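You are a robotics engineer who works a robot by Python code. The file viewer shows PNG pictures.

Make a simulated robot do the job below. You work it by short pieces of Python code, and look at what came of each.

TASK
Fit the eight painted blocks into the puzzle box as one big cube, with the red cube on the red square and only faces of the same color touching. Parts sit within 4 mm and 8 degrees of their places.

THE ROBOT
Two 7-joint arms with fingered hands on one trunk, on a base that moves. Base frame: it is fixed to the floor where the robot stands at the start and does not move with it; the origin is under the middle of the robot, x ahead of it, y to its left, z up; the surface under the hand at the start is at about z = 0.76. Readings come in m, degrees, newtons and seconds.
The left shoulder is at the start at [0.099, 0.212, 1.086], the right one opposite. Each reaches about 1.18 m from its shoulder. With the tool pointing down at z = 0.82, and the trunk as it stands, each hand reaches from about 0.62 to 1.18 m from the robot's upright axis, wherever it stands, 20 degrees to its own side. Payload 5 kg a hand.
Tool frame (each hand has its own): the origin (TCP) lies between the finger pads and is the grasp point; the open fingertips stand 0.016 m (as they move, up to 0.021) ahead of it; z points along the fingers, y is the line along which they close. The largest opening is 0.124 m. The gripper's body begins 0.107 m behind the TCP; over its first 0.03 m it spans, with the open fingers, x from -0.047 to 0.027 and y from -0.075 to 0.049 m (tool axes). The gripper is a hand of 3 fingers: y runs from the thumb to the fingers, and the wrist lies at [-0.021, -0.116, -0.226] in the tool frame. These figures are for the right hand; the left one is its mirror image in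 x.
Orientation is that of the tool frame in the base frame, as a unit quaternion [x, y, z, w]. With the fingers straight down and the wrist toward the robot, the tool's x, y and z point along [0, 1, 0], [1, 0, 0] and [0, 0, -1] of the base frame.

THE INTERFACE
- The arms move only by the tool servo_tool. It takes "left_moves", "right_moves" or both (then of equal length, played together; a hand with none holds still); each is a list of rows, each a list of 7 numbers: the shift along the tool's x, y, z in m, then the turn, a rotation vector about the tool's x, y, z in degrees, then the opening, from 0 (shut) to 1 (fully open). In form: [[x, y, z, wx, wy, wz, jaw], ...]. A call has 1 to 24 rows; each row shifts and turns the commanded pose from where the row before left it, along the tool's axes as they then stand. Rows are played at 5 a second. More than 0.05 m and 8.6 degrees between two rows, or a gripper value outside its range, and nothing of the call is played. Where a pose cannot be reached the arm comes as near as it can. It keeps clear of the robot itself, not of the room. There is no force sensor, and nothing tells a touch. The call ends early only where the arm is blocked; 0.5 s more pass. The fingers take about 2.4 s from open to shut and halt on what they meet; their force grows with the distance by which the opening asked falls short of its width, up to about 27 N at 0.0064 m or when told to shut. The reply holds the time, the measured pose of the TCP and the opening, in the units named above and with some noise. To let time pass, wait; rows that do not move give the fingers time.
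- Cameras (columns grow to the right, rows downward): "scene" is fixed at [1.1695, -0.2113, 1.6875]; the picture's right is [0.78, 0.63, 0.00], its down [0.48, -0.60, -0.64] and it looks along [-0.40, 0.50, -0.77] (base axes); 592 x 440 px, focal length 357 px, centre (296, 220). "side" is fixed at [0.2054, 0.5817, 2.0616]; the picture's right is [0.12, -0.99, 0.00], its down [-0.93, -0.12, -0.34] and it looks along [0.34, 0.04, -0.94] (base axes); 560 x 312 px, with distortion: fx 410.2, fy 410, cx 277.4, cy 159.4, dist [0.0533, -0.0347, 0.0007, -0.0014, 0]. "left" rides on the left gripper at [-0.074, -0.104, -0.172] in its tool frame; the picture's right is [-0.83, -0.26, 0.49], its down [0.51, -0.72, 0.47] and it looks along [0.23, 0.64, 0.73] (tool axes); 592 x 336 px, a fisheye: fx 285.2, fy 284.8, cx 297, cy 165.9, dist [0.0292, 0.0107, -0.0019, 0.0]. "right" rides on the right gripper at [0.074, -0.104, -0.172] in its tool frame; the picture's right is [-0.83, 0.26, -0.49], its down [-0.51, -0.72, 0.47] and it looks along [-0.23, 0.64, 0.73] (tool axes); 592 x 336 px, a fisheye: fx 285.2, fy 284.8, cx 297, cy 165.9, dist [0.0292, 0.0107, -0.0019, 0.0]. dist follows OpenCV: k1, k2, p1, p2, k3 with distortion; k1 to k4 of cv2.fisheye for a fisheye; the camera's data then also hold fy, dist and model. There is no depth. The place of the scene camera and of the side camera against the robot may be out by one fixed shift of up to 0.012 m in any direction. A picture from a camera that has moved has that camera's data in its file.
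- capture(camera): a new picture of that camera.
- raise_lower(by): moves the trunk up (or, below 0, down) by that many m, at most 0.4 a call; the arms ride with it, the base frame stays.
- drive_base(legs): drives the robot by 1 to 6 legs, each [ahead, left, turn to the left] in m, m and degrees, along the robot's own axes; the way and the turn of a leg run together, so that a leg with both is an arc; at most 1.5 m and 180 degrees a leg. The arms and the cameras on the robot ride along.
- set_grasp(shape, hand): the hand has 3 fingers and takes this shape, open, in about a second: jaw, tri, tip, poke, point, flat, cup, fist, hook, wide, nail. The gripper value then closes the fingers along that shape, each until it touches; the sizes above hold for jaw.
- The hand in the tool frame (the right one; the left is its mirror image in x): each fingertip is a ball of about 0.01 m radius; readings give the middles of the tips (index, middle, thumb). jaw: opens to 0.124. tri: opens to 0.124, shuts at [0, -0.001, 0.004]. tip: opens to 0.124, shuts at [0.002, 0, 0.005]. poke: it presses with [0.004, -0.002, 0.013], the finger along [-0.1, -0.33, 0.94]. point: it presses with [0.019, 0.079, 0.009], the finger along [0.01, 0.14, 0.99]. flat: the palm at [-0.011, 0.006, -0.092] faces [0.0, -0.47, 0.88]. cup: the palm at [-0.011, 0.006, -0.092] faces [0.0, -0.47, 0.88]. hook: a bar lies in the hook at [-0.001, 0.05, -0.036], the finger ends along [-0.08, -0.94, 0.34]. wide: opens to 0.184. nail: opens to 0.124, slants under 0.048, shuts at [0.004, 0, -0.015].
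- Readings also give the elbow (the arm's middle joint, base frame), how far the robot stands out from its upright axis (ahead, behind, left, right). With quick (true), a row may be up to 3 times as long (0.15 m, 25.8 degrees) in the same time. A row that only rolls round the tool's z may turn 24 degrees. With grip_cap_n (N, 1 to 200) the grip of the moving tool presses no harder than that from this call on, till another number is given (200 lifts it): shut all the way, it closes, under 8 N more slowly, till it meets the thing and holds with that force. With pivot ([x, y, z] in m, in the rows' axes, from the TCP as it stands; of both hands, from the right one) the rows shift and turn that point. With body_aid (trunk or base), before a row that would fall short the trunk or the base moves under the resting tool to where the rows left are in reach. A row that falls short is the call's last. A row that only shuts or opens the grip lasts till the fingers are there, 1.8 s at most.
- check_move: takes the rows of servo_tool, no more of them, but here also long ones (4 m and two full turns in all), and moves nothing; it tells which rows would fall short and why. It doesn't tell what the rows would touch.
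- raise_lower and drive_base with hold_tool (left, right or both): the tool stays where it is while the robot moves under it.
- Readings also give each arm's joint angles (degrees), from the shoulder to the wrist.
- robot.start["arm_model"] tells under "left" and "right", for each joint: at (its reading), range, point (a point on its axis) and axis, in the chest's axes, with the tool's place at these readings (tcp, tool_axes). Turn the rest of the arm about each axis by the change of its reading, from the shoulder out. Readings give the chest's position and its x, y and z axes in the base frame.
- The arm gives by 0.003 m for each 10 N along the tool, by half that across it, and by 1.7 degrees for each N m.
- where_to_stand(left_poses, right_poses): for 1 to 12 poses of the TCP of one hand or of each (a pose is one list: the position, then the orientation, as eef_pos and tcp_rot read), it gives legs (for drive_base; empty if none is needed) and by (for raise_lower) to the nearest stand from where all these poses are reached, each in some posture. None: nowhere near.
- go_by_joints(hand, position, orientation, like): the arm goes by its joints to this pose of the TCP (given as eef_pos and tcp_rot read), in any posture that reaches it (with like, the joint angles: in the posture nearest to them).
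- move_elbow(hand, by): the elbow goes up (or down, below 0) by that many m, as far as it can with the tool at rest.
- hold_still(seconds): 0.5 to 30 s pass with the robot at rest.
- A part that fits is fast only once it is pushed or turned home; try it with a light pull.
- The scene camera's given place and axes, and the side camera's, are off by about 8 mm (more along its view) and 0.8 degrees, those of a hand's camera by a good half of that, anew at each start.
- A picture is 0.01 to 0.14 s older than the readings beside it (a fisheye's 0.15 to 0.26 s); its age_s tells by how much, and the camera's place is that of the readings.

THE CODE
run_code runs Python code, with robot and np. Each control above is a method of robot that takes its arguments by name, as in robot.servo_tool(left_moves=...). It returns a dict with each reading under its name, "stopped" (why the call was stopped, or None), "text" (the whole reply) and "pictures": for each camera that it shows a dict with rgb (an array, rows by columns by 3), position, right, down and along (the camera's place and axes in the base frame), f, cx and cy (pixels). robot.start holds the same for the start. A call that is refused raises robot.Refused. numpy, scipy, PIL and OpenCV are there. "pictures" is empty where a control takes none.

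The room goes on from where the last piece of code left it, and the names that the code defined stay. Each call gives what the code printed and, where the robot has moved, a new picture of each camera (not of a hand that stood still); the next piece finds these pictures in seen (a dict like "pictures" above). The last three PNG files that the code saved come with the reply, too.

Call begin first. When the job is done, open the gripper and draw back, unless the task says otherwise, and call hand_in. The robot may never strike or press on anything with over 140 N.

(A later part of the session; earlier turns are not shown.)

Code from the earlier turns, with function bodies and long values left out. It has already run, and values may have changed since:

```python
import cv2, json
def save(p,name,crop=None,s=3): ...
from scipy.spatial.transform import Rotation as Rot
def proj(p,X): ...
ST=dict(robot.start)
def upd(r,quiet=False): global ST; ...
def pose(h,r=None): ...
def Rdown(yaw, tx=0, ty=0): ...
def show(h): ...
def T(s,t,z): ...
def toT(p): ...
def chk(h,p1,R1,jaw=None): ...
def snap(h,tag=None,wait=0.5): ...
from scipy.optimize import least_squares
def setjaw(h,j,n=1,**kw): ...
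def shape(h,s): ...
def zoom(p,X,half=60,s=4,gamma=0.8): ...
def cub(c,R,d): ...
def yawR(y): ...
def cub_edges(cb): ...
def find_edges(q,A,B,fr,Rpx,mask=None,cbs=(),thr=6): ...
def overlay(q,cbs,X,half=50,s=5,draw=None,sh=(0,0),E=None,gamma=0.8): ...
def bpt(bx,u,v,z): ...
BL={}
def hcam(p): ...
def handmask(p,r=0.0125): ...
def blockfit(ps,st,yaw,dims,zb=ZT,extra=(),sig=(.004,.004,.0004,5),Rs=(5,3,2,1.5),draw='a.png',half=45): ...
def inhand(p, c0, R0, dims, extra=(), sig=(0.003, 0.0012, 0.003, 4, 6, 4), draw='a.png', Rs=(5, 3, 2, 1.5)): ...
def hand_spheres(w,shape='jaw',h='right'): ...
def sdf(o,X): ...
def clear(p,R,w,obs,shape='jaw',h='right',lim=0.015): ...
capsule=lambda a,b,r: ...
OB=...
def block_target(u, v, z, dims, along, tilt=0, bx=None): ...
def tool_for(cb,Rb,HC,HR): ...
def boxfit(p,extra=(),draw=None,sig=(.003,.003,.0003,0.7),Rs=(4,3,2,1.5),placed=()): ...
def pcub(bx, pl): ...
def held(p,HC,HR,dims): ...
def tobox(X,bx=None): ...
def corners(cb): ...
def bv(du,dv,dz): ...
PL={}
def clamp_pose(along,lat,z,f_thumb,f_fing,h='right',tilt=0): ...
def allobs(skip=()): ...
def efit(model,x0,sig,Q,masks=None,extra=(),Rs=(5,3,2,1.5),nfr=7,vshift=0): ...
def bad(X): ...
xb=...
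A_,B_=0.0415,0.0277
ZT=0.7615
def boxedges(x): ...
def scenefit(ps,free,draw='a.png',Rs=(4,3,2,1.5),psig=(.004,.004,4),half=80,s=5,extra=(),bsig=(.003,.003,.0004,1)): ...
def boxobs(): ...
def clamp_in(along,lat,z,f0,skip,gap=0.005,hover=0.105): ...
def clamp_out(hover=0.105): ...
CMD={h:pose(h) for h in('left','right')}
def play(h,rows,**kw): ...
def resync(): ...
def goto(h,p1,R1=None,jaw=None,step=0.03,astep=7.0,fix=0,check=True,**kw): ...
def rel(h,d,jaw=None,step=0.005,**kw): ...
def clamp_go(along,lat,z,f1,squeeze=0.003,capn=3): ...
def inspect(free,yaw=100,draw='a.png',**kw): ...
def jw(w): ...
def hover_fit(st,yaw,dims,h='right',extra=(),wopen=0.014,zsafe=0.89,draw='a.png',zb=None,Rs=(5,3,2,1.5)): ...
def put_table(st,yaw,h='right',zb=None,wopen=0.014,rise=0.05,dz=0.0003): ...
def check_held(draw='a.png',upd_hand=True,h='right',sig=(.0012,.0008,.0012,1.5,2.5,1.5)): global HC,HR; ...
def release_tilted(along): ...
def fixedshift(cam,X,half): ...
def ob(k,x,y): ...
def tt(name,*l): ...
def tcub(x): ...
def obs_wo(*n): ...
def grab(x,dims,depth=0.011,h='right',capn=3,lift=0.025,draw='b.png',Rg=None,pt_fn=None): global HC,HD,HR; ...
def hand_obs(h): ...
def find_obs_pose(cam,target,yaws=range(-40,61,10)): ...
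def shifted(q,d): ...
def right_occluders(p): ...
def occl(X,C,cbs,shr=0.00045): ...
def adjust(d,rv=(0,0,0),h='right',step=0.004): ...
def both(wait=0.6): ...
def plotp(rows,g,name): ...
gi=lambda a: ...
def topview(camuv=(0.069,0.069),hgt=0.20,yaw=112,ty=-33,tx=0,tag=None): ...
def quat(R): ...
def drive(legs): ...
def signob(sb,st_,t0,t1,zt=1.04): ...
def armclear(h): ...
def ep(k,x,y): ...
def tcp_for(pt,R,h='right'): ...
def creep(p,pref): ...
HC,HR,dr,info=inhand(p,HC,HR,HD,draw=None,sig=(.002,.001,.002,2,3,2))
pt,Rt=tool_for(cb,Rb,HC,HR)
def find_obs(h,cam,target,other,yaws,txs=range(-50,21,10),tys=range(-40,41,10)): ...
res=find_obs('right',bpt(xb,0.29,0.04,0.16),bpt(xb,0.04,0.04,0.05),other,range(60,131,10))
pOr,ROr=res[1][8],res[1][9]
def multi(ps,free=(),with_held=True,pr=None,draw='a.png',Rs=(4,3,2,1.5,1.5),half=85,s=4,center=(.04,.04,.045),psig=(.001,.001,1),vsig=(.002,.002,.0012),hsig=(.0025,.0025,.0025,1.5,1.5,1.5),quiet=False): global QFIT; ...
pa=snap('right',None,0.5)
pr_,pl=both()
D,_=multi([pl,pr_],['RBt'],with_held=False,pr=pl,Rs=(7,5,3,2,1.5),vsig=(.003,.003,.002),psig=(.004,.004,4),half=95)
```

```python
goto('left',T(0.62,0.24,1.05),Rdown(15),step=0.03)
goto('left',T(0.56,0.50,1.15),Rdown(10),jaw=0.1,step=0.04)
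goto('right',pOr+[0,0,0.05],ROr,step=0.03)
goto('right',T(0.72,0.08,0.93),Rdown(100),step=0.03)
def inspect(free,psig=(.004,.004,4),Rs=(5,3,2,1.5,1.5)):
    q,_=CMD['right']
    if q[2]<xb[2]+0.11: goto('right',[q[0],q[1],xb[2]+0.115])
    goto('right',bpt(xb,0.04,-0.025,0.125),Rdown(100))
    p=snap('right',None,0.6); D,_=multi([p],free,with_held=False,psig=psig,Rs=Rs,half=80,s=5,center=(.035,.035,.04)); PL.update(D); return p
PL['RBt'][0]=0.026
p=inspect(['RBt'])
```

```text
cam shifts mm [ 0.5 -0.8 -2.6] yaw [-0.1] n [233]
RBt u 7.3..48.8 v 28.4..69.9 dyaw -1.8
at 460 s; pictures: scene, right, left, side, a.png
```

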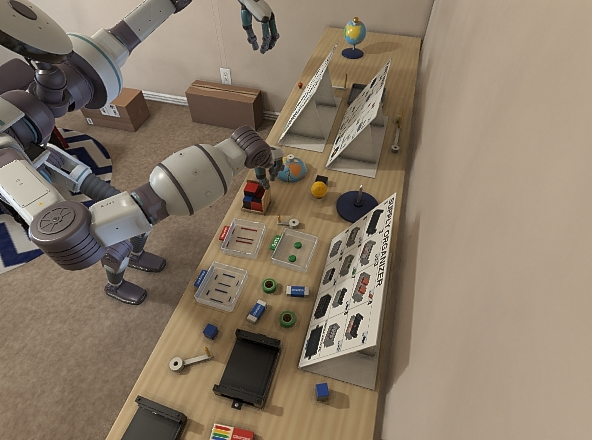

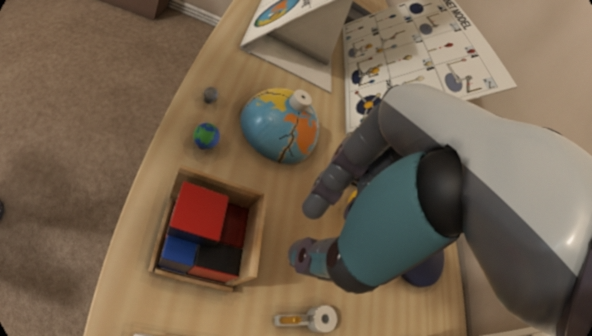

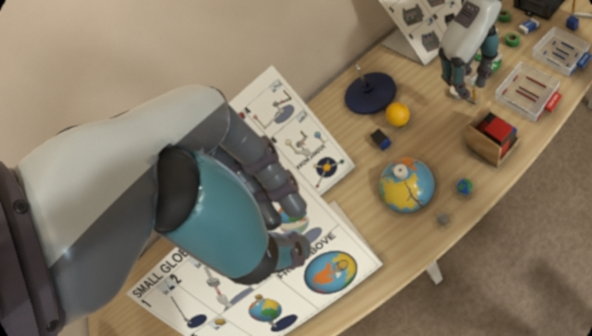

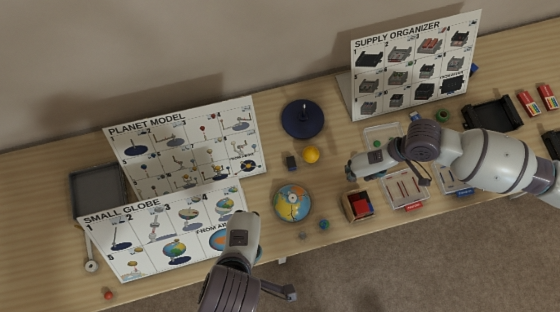

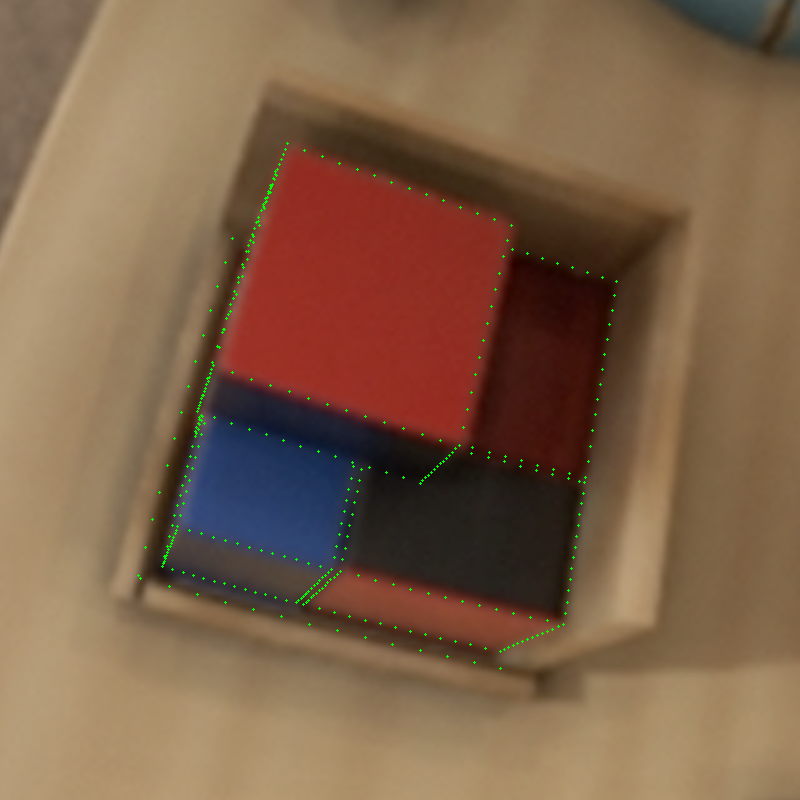

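```python
shape('right','jaw')
r=PL['RBt']
clamp_in('v',r[0],0.058,r[1]+0.021,['RBt'])
clamp_go('v',r[0],0.058,0.0405)
clamp_out()
PL['RBt'][1]=0.0195
p=inspect(['RBt'])
```

```text
clear {'Fwall': (3.7, 'middle'), 'R': (14.8, 'index'), 'RBa': (14.9, 'middle'), 'RBb': (12.8, 'thumb'), 'RBt': (4.4, 'thumb')}
[ 0.0004 -0.0009  0.0001] [ 0.0012 -0.0001  0.    ]
asked 0.0495 w 0.0507 0.0462 [[0.0074, 0.0316, 0.005], [-0.015, 0.0338, 0.0051], [-0.0006, -0.0332, 0.0028]] [-0.001  -0.0007 -0.0007]
cam shifts mm [ 1.9  0.3 -2.6] yaw [-0.4] n [293]
RBt u 6.4..47.9 v -1.7..39.8 dyaw -0.3
at 475 s; pictures: scene, right, side, a.png
```

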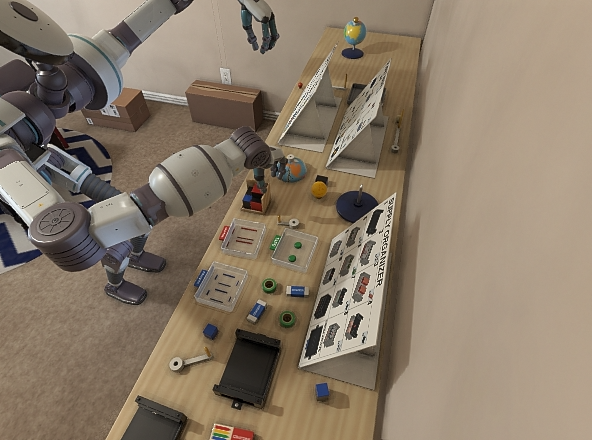

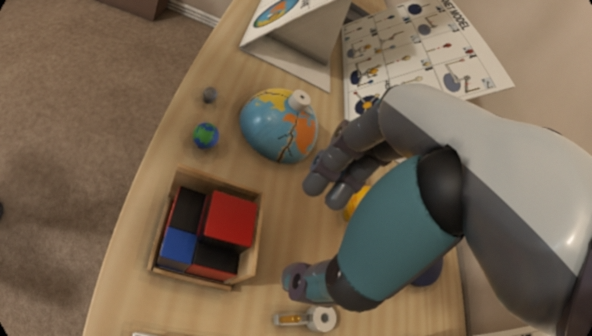

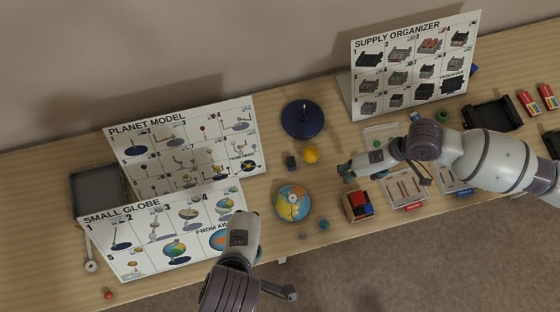

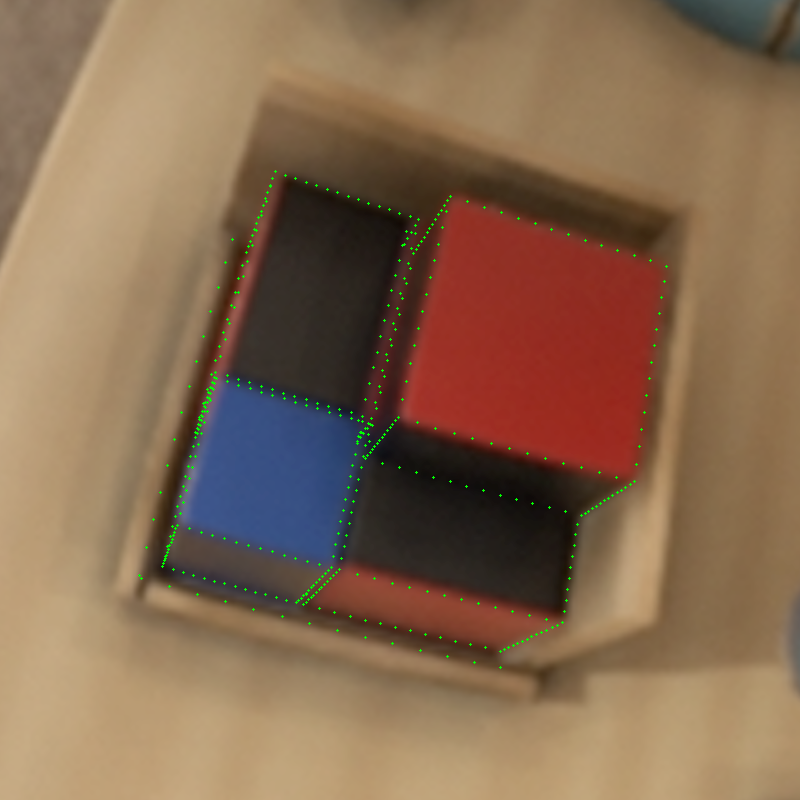

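```python
r=PL['RBt']
clamp_in('u',0.020,0.058,r[0]+0.021,['RBt'])
clamp_go('u',0.020,0.058,0.0405)
clamp_out()
PL['RBt'][0]=0.0195
p=inspect(['RBt'],psig=(.002,.002,2))
shape('right','tip')
x1=BL['BB1']
for yaw in (20,):
    Rg=Rdown(yaw); pp=tcp_for(T(x1[0],x1[1],ZT+B_-0.010),Rg); print(clear(pp,Rg,0.056,obs_wo('blkBB1'),'tip',lim=0.05),chk('right',pp,Rg)[:100])
shape('left','tip')
Rg=Rdown(20); pp=tcp_for(T(x1[0],x1[1],ZT+B_-0.010),Rg,'left'); print(clear(pp,Rg,0.056,obs_wo('blkBB1'),'tip','left',lim=0.05))
```

```text
clear {'Lwall': (3.7, 'index'), 'Fwall': (4.8, 'middle'), 'R': (14.8, 'index'), 'RBa': (6.7, 'thumb'), 'RBt': (4.5, 'thumb')}
[-0.0006 -0.0017  0.0005] [-0.      0.0004  0.0003]
asked 0.0495 w 0.0527 0.0456 [[0.0085, 0.0327, 0.0048], [-0.0152, 0.0325, 0.005], [0.0001, -0.0332, 0.0032]] [ 0.0004 -0.001  -0.0007]
cam shifts mm [ 0.3  2.2 -1.3] yaw [-0.1] n [322]
RBt u -1.1..40.4 v -1.3..40.2 dyaw -0.9
{'table': (6.7, 'index'), 'sun': (17.4, 'middle'), 'globe': (24.8, 'thumb'), 'disc': (29.1, 'index'), 'sunstem': (34.9, 'middle')} every row is in reach
right fingertips at the last pose, as now bent (base frame): [[0.722, 0.629, 0
{'table': (6.7, 'index'), 'sun': (42.3, 'index'), 'globe': (24.4, 'thumb'), 'disc': (28.7, 'index')}
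at 486 s; pictures: scene, right, left, side, a.png
```

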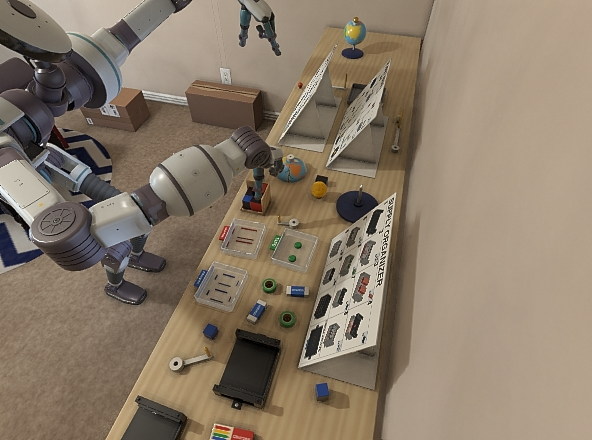

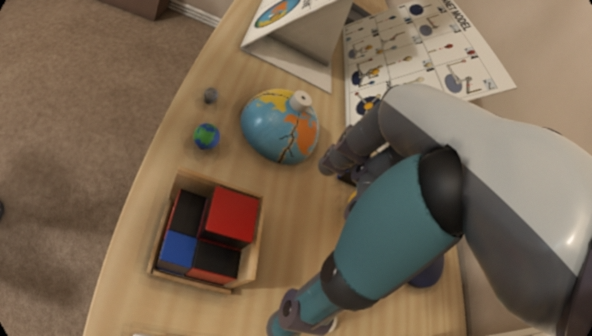

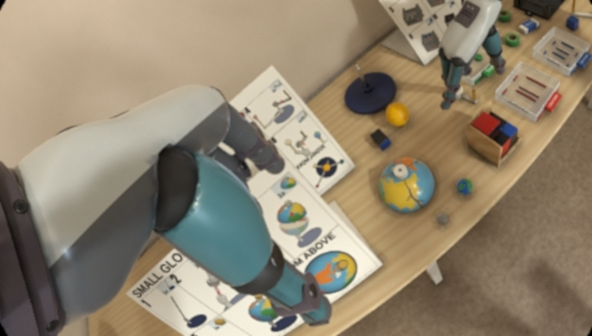

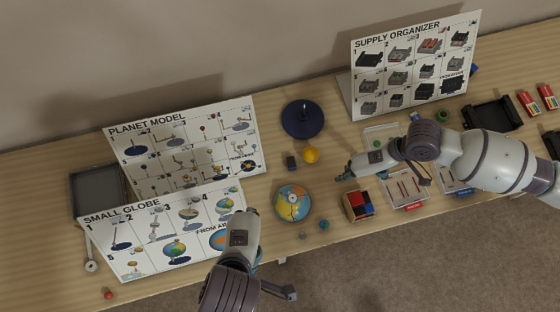

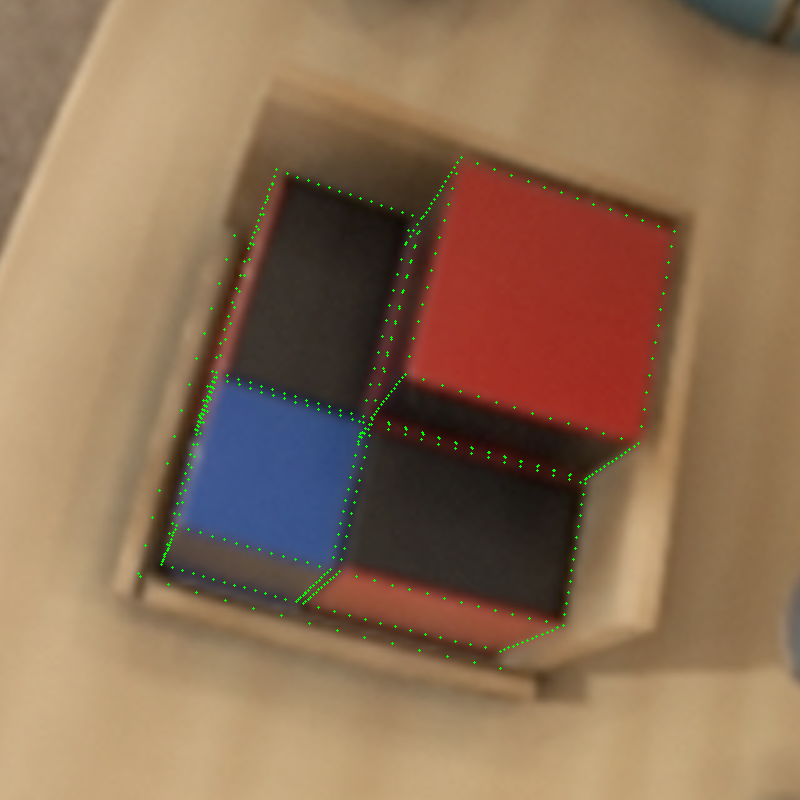

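```python
setjaw('left',0.1)
def grab(x,dims,depth=0.011,h='right',capn=3,lift=0.025,draw='b.png',Rg=None,pt_fn=None):
    global HC,HR,HD
    Rg=Rdown(x[3]) if Rg is None else Rg
    pt_fn=pt_fn or (lambda x:T(x[0],x[1],x[2]+dims[2]-depth))
    tgt=tcp_for(pt_fn(x),Rg,h)+0.5*(CMD[h][0]-pose(h)[0])
    goto(h,tgt,Rg,step=0.01)
    for it in range(2):
        p=snap(h,None,0.5); x2,info=blockfit([p],x[:2],x[3],dims,x[2],draw=None,sig=(.003,.003,.0003,1),Rs=(4,3,2,1.5))
        e=tcp_for(pt_fn(x2),p['R'],h)-p['tcp']; et=p['R'].inv().apply(e); print('before closing, off by (tool)',et.round(4),info['n'])
        if np.abs(et[:2]).max()<0.0013 and abs(et[2])<0.002: break
        rel(h,0.8*e)
    x=np.r_[x2[:2],x[2],0.5*(x[3]+x2[3])]
    setjaw(h,jw(dims[0]-0.0075),1,grip_cap_n=capn); upd(robot.hold_still(seconds=0.6))
    print('w',ST[h+'_width'],ST[h+'_fingertips'])
    if ST[h+'_width']<dims[0]-0.0065: raise RuntimeError('nothing held?')
    p0,R0=pose(h); HC=R0.inv().apply(T(x[0],x[1],x[2]+dims[2]/2)-p0); HR=R0.inv()*yawR(x[3]); HD=dims
    rel(h,[0,0,lift],step=0.007)
    p=snap(h,None,0.6); c_,R_,dr,info=inhand(p,HC,HR,dims,draw=draw,sig=(.002,.001,.002,2,4,2)); print('in hand',HC,'->',c_,dr.round(1),info,'w',ST[h+'_width'])
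    HC,HR=c_,R_
    if info['n'][0]<18: raise RuntimeError('poor in-hand fit')
    return p
goto('right',T(0.76,0.22,0.91),Rdown(50),jaw=jw(0.055))
x,p=hover_fit(x1[:2],20,(A_,B_,B_),zsafe=0.90); print(armclear('right'))
```

```text
block [ 0.8353  0.3158  0.7614 20.2676] {'rms': 0.25, 'n': [46], 'sh': [[0.0, 0.0]]}
({'globesign': 0.118}, array([ 0.475, -0.064,  1.117]))
at 498 s; pictures: scene, right, left, side, a.png
```

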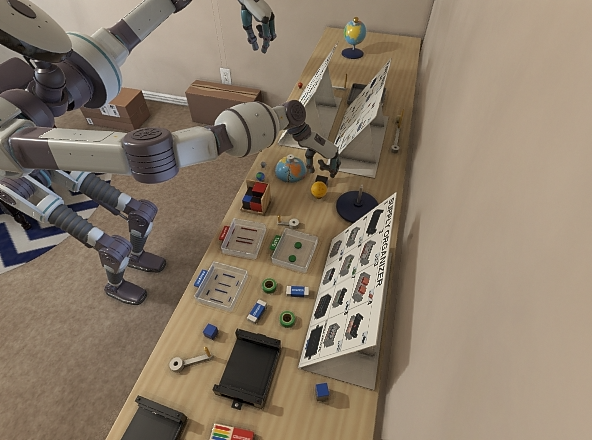

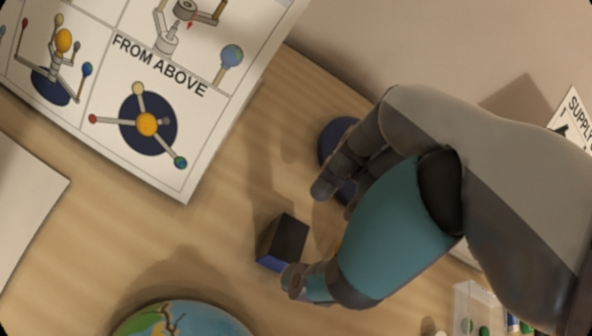

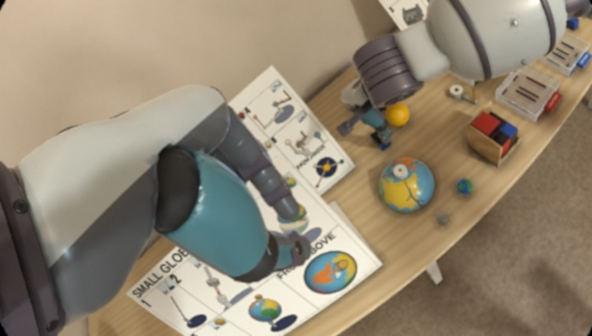

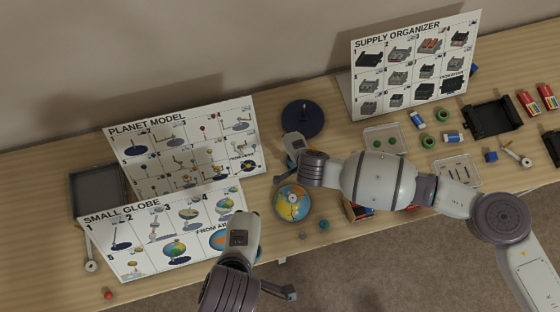

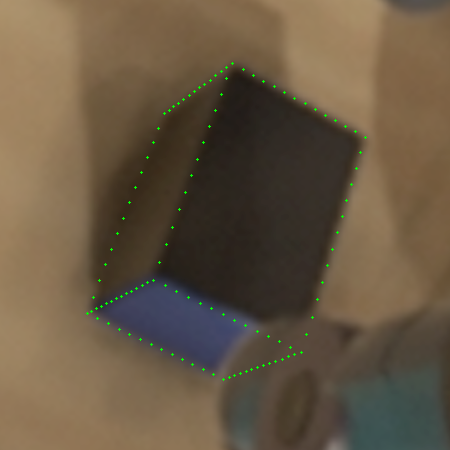

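```python
p=grab(x,(A_,B_,B_),depth=0.0105); del OB['blkBB1']
for th in (8,12,16):
    cb,Rb=block_target(0.0562,0.066,0.043,HD,'v',th); pt,Rt=tool_for(cb,Rb,HC,HR)
    print(th,clear(pt,Rt,0.04,allobs(),'tip'),clear(pt,Rt,0.053,allobs(),'tip'))
cb,Rb=block_target(0.0562,0.066,0.043,HD,'v',14); pt,Rt=tool_for(cb,Rb,HC,HR)
q,_=CMD['right']; goto('right',[q[0],q[1],0.91],step=0.02)
goto('right',[pt[0],pt[1],0.91],Rt,step=0.025,astep=6)
goto('right',pt+[0,0,0.032],Rt,step=0.015)
p=snap('right',None,0.6); D,hb=multi([p],[],pr=p,hsig=(.001,.001,.001,1.5,1.5,1.5),half=90,s=5)
```

```text
before closing, off by (tool) [-0.0005 -0.0002 -0.0006] [50]
w 0.0381 [[0.0023, 0.0264, 0.0054], [-0.0135, -0.0037, -0.064], [-0.0005, -0.0321, 0.0039]]
in hand [ 0.0003 -0.0009  0.0066] -> [-0.0006 -0.0015  0.0083] [-0.  -0.3 -0.2] {'rms': 0.19, 'n': [49], 'sh': [[0.0, 0.0]]} w 0.0381
8 {'Fwall': (2.9, 'index'), 'BBs': (10.3, 'thumb'), 'RBt': (3.6, 'index')} {'Fwall': (-1.0, 'index'), 'BBs': (13.0, 'thumb'), 'RBt': (3.5, 'index')}
12 {'Fwall': (7.2, 'index'), 'BBs': (10.1, 'thumb'), 'RBt': (3.9, 'index')} {'Fwall': (3.0, 'index'), 'BBs': (12.8, 'thumb'), 'RBt': (4.0, 'index')}
16 {'Fwall': (11.3, 'index'), 'BBs': (9.9, 'thumb'), 'RBt': (4.5, 'index')} {'Fwall': (6.9, 'index'), 'BBs': (12.6, 'thumb'), 'RBt': (5.0, 'index')}
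cam shifts mm [1.  2.  2.1] yaw [-0.3] n [243]
held bottom [[68.6, 64.3, 76.7], [40.9, 63.9, 76.7], [69.2, 24.0, 86.6], [41.5, 23.6, 86.7]] centre [55.1 47.3 95.1]
at 510 s; pictures: scene, right, side, b.png, a.png
```

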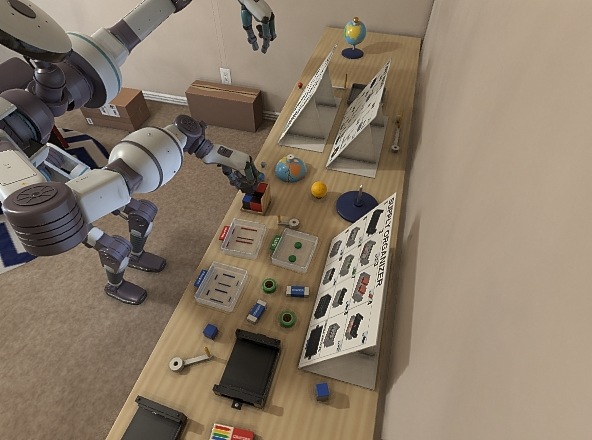

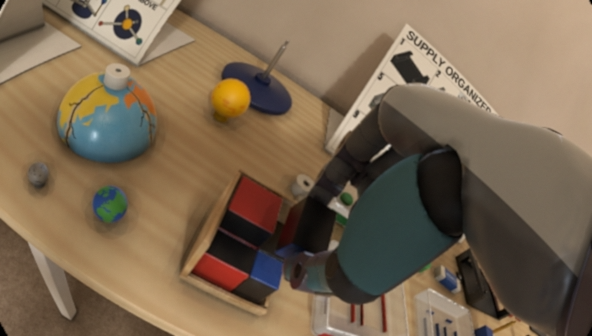

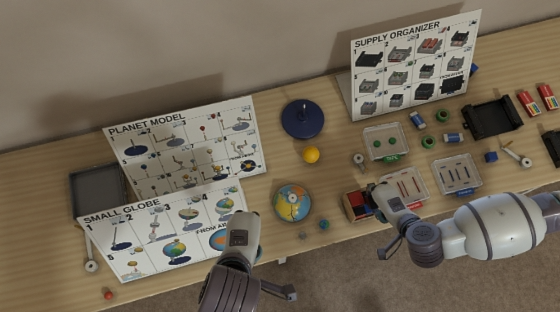

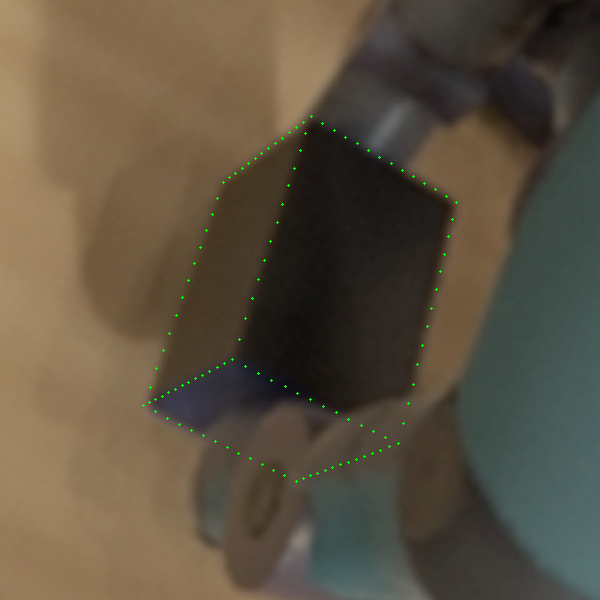

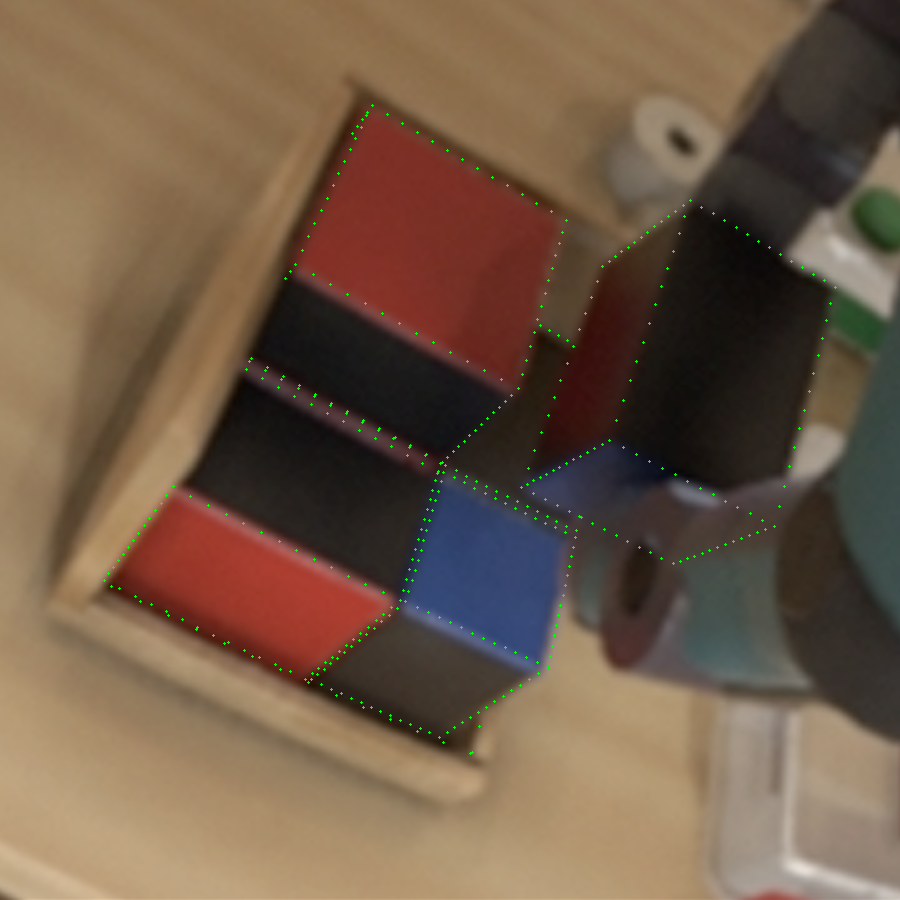

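```python
rel('right',bv(0.0016,0.001,-0.003)); rel('right',bv(0,0,-0.022),step=0.005)
p=snap('right',None,0.6); D,hb=multi([p],[],pr=p,hsig=(.001,.001,.001,1.5,1.5,1.5),half=90,s=5)
print('by readings',(np.array([tobox(X) for X in corners(held(p,HC,HR,HD))])[::2]*1000).round(1).tolist())
```

```text
cam shifts mm [ 3.9  0.9 -0.7] yaw [0.4] n [193]
held bottom [[70.2, 63.6, 50.3], [42.5, 63.5, 50.4], [70.3, 23.2, 60.0], [42.6, 23.1, 60.1]] centre [56.4 46.6 68.7]
by readings [[69.9, 67.3, 50.8], [42.2, 67.3, 50.8], [69.9, 27.1, 60.9], [42.2, 27.1, 60.9]]
at 512 s; pictures: scene, right, side, a.png
```

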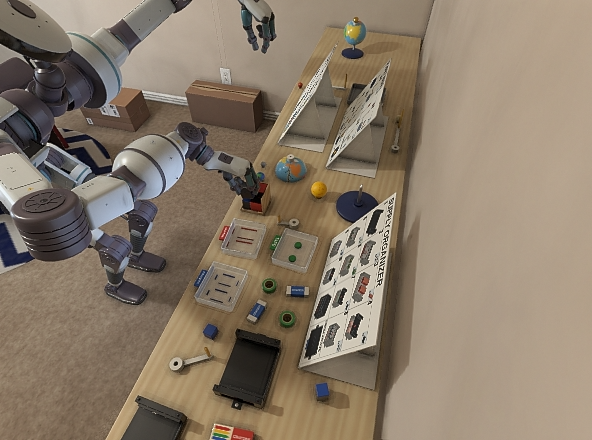

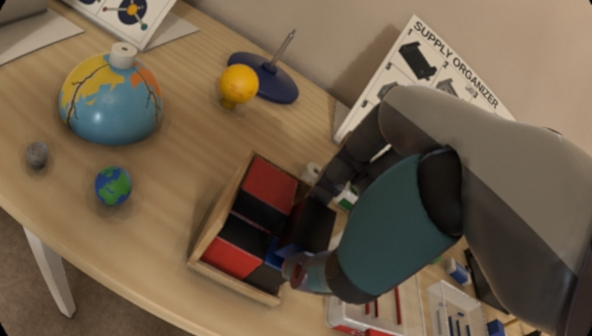

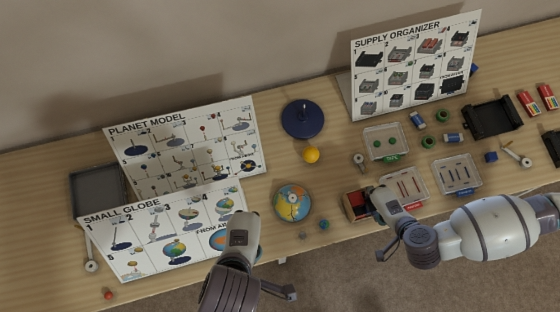

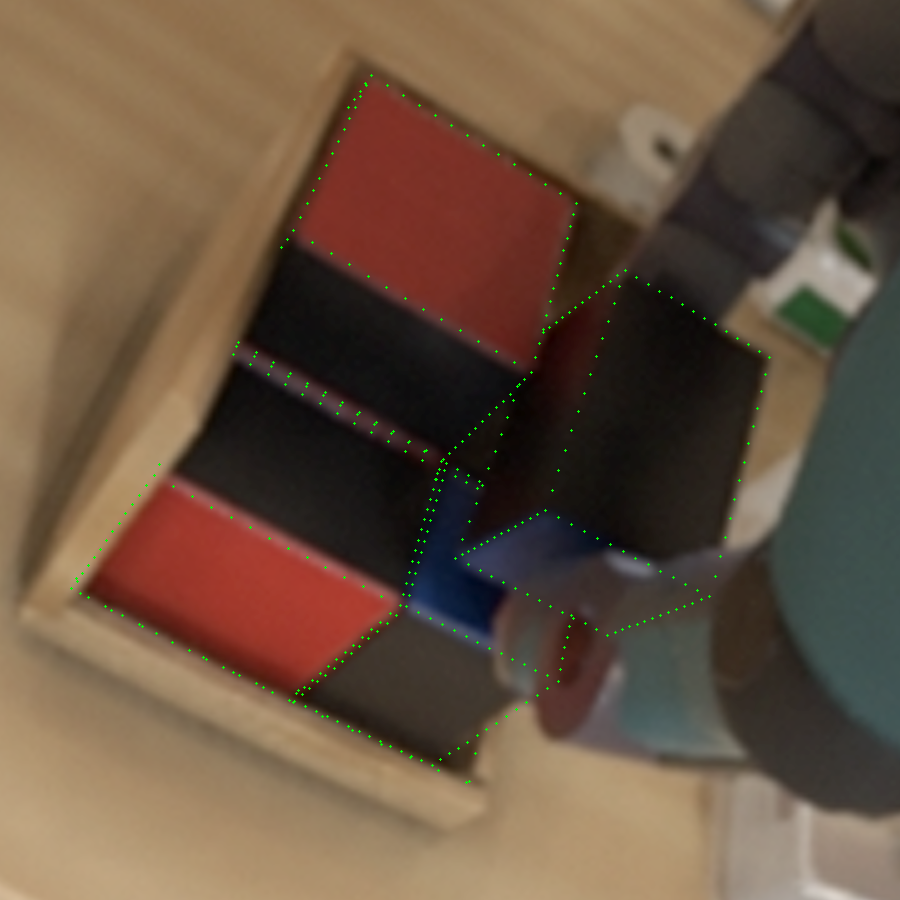

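```python
rel('right',bv(-0.0004,0,-0.0078),step=0.002)
p=snap('right',None,0.6); D,hb=multi([p],[],pr=p,hsig=(.001,.001,.001,1.5,1.5,1.5),half=90,s=5,draw='b.png')
zlow=min(tobox(X)[2] for X in corners(hb)); assert zlow<0.0452
def release_up(along):
    setjaw('right',0.37); setjaw('right',0.425)
    rel('right',bv(0,0,0.026),step=0.004)
    rel('right',bv(0.01,0,0.03) if along=='u' else bv(0,0.01,0.03),step=0.015)
release_up('v')
PL['BBa']=np.array([0.056,0.047,0.0418,0,B_,A_,B_])
p=inspect(['BBa'])
```

```text
cam shifts mm [ 2.4  3.1 -1.5] yaw [0.3] n [157]
held bottom [[69.6, 63.5, 40.5], [41.9, 63.4, 40.7], [69.8, 23.2, 50.4], [42.1, 23.1, 50.6]] centre [55.9 46.6 59. ]
cam shifts mm [ 1.5  1.9 -1.2] yaw [-0.3] n [290]
BBa u 40.8..68.5 v 27.5..69.0 dyaw -0.7
at 523 s; pictures: scene, right, side, b.png, a.png
```

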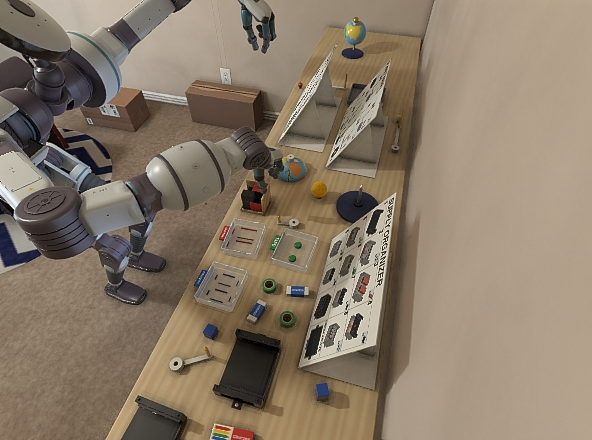

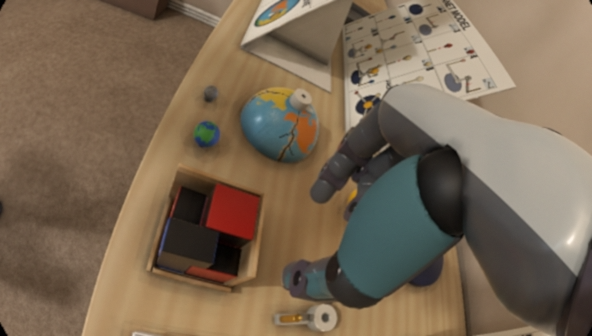

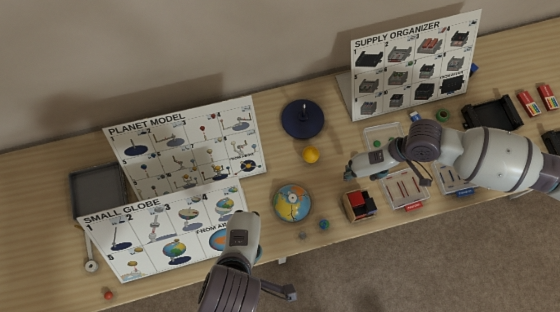

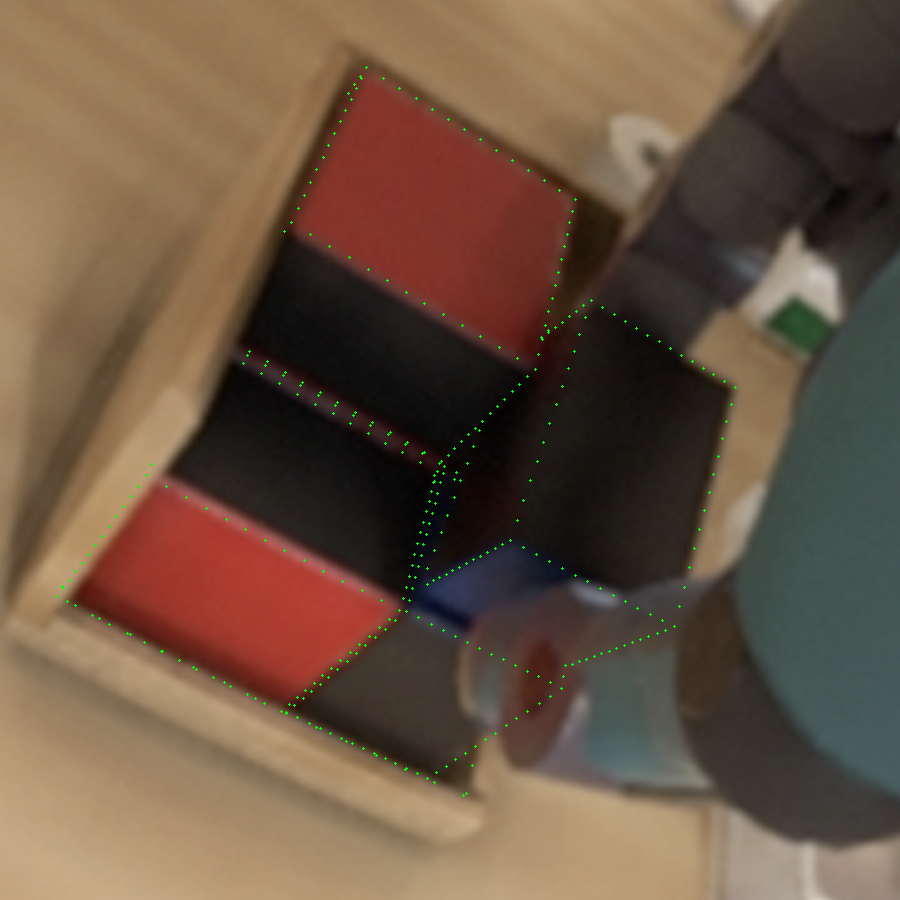

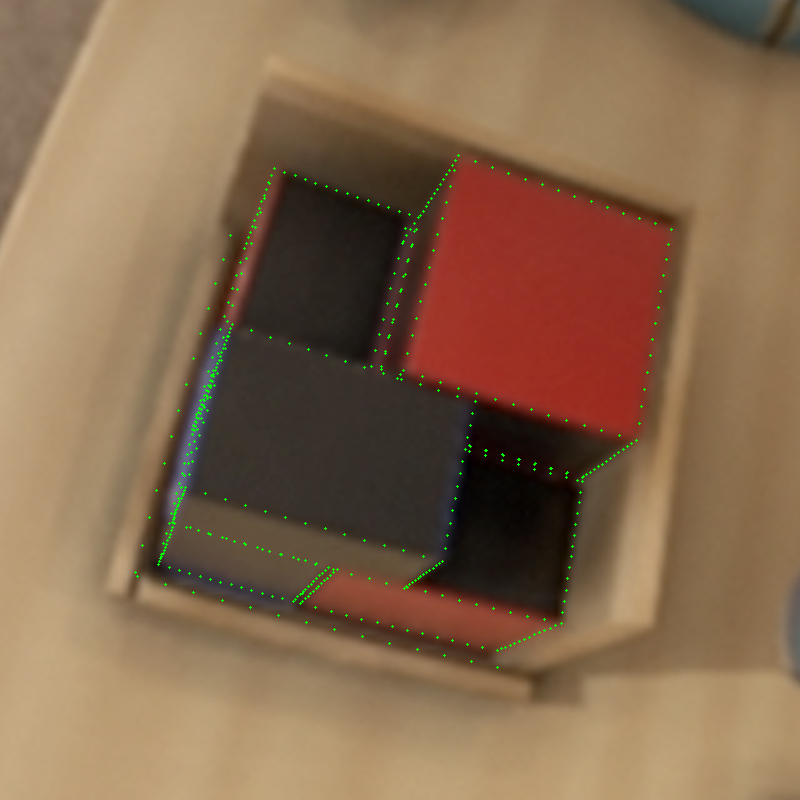

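```python
xb[:2]+=[-0.0012,-0.0008]
shape('right','jaw')
r=PL['BBa']
clamp_in('v',r[0]+0.001,0.058,r[1]+0.0225,['BBa'])
clamp_go('v',r[0]+0.001,0.058,0.0405)
clamp_out()
PL['BBa'][1]=0.0195
p=inspect(['BBa'],psig=(.003,.002,3))
```

```text
clear {'Fwall': (3.7, 'middle'), 'RBa': (14.8, 'index'), 'BBs': (13.5, 'thumb'), 'RBt': (10.8, 'index'), 'BBa': (5.9, 'thumb')}
[ 0.0002 -0.0023  0.0008] [ 0.0011  0.0003 -0.001 ]
asked 0.0495 w 0.0503 0.0465 [[0.0079, 0.0308, 0.0048], [-0.0158, 0.032, 0.0048], [0.0, -0.0346, 0.0029]] [0.0012 0.001  0.0001]
cam shifts mm [-0.1  1.5 -2.1] yaw [0.] n [351]
BBa u 40.5..68.2 v -2.0..39.5 dyaw 1.2
at 537 s; pictures: scene, right, side, a.png
```

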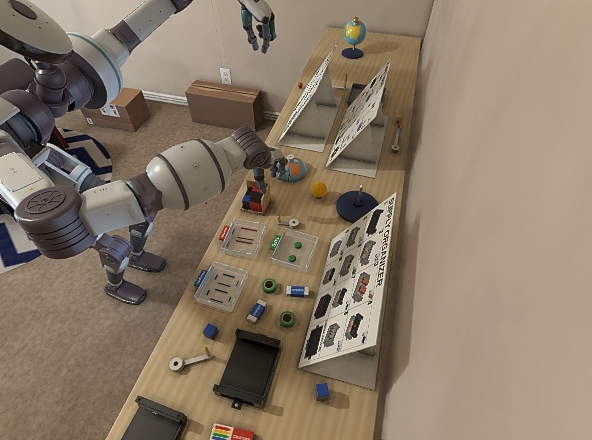

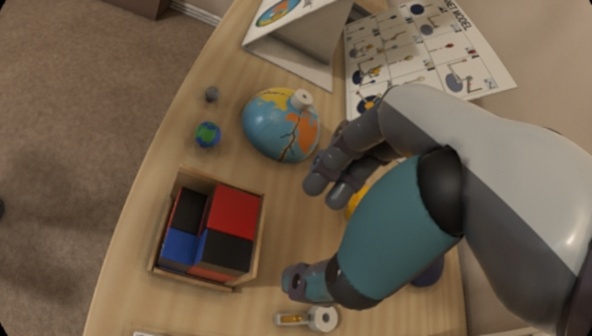

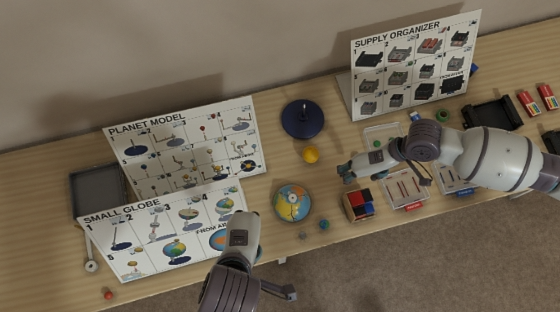

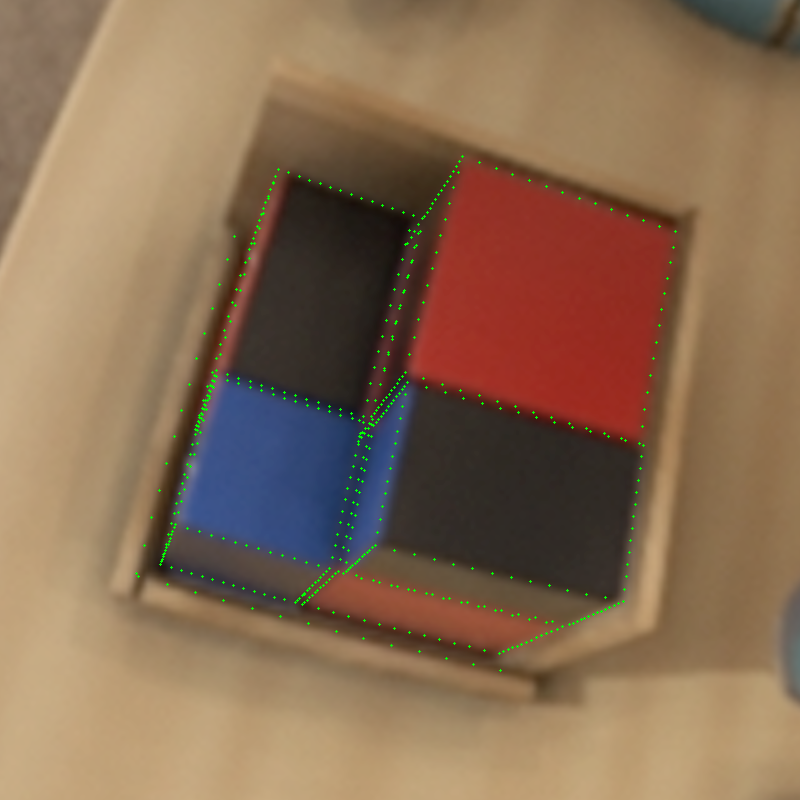

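```python
shape('right','tip'); setjaw('right',jw(0.042))
OB['crayonboxes']=cub(T(0.81,-0.58,0.772),yawR(22),[0.12,0.16,0.025]); OB['blacktray2']=cub(T(0.64,-0.64,0.78),yawR(22),[0.14,0.2,0.045])
x3=BL['BB3'].copy(); x3[3]+=90
def lean(yaw,a): return Rdown(yaw,0,a)
for a in (30,45,55,65):
    R=lean(x3[3],a); pp=tcp_for(T(x3[0],x3[1],ZT+0.023),R)
    print(a,'z axis',toT(R.apply([0,0,1])).round(2),clear(pp,R,0.042,obs_wo('blkBB3'),'tip',lim=0.05),clear(pp+[0,0,0.05],R,0.042,obs_wo('blkBB3'),'tip',lim=0.03),clear(pp,R,0.042,{'b':OB['blkBB3']},'tip'))
R=lean(x3[3],60); pp=tcp_for(T(x3[0],x3[1],ZT+0.023),R)
print(robot.where_to_stand(right_poses=[[*map(float,pp),*quat(R)],[*map(float,pp+[0,0,0.12]),*quat(R)]])['text'])
for yaw in (22,112):
  for a in (-30,-35):
    R=lean(yaw,a); pp=tcp_for(T(0.775,0.17,ZT+0.016),R); print(yaw,a,clear(pp,R,0.042,allobs(),'tip',lim=0.04))
```

```text
30 z axis [-0.21  0.45 -0.87] {'table': (12.3, 'index'), 'supply': (48.0, 'thumb'), 'supplyback': (17.9, 'index')} {'supplyback': (17.9, 'index')} {'b': (7.5, 'index')}
45 z axis [-0.3   0.64 -0.71] {'table': (12.4, 'thumb'), 'supply': (48.0, 'thumb'), 'supplyback': (17.8, 'index'), 'wall': (42.2, 'palm')} {'supplyback': (17.8, 'index')} {'b': (7.5, 'index')}
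55 z axis [-0.34  0.74 -0.57] {'table': (12.2, 'thumb'), 'supply': (48.0, 'thumb'), 'supplyback': (17.7, 'index'), 'wall': (36.7, 'palm')} {'supplyback': (17.7, 'index')} {'b': (7.5, 'index')}
65 z axis [-0.38  0.82 -0.42] {'table': (12.1, 'thumb'), 'supply': (48.0, 'thumb'), 'supplyback': (17.7, 'index'), 'wall': (32.5, 'palm')} {'supplyback': (17.7, 'index')} {'b': (7.5, 'index')}
legs: [[0.3, -0.225, 0.0]]
by: -0.1
22 -30 {'table': (4.9, 'index'), 'sun': (13.4, 'index'), 'globehub': (38.2, 'cam'), 'sunstem': (31.5, 'index'), 'Lwall': (29.7, 'thumb'), 'Fwall': (29.7, 'thumb'), 'R': (39.2, 'thumb'), 'RBt': (37.0, 'thumb')}
22 -35 {'table': (5.0, 'index'), 'sun': (7.9, 'index'), 'globe': (39.3, 'cam'), 'globehub': (24.2, 'cam'), 'sunstem': (25.9, 'index'), 'Lwall': (31.6, 'thumb'), 'Fwall': (31.6, 'thumb'), 'R': (39.7, 'thumb'), 'RBt': (38.9, 'thumb')}
112 -30 {'table': (4.9, 'index'), 'hub': (17.8, 'thumb'), 'pin': (20.5, 'thumb'), 'Lwall': (32.8, 'palm'), 'Fwall': (30.1, 'thumb'), 'RBt': (37.9, 'palm'), 'BBa': (34.8, 'thumb')}
112 -35 {'table': (5.0, 'index'), 'hub': (18.0, 'thumb'), 'pin': (19.2, 'thumb'), 'Lwall': (22.8, 'palm'), 'Fwall': (20.3, 'thumb'), 'RBt': (27.6, 'palm'), 'BBa': (24.9, 'thumb')}
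at 540 s; pictures: scene, right, side
```

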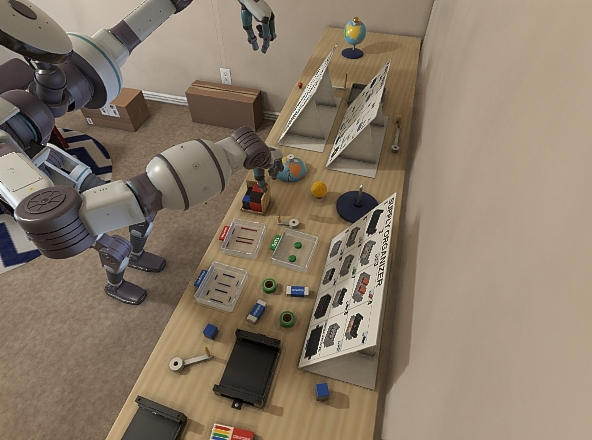

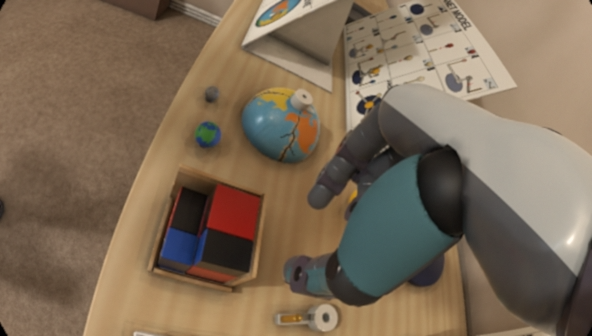

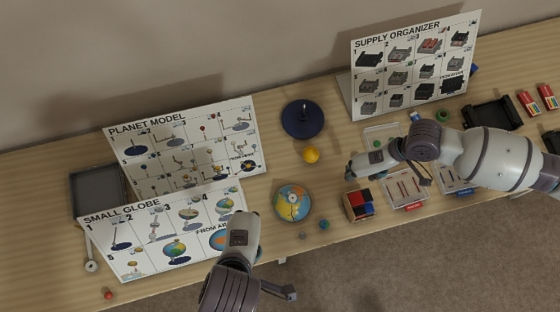

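```python
goto('right',T(0.66,0.05,0.98),Rdown(80),step=0.03)
goto('right',T(0.58,-0.20,1.0),Rdown(47),step=0.04)
r=drive([[0,-0.36,0],[0.29,0,0]]); show('right'); show('left'); print(armclear('right'),armclear('left'))
Rg=lean(x3[3],55); pg=tcp_for(T(x3[0],x3[1],ZT+0.023),Rg)
print(chk('right',pg+T(0,-0.03,0.12),Rg)[:300]); print(chk('right',pg,Rg)[:300])
```

```text
base [ 0.1932 -0.256 ] 22.1 None
right [ 1.0233 -0.1898  0.9983] y [ 0.683  0.731 -0.003] z [-0.003 -0.001 -1.   ] w 0.0424 q [151.4, 73.0, -100.4, 118.6, 89.1, -64.1, 23.4] elb [0.7658, -0.6772, 1.1535]
left [0.7419 0.45   1.1517] y [ 0.986  0.166 -0.001] z [-0.002  0.001 -1.   ] w 0.013 q [-8.0, 105.5, 74.8, 109.8, 96.4, -79.4, 24.0] elb [0.2311, 0.5315, 1.193]
({}, array([ 0.456, -0.915,  1.154])) ({}, array([0.413, 0.406, 1.193]))
every row is in reach
right fingertips at the last pose, as now bent (base frame): [[1.112, 0.009, 0.904], [1.131, -0.057, 0.928], [1.07, -0.038, 0.904]]
every row is in reach
right fingertips at the last pose, as now bent (base frame): [[1.101, 0.037, 0.784], [1.12, -0.029, 0.808], [1.059, -0.01, 0.784]]
at 550 s; pictures: scene, right, left, side
```

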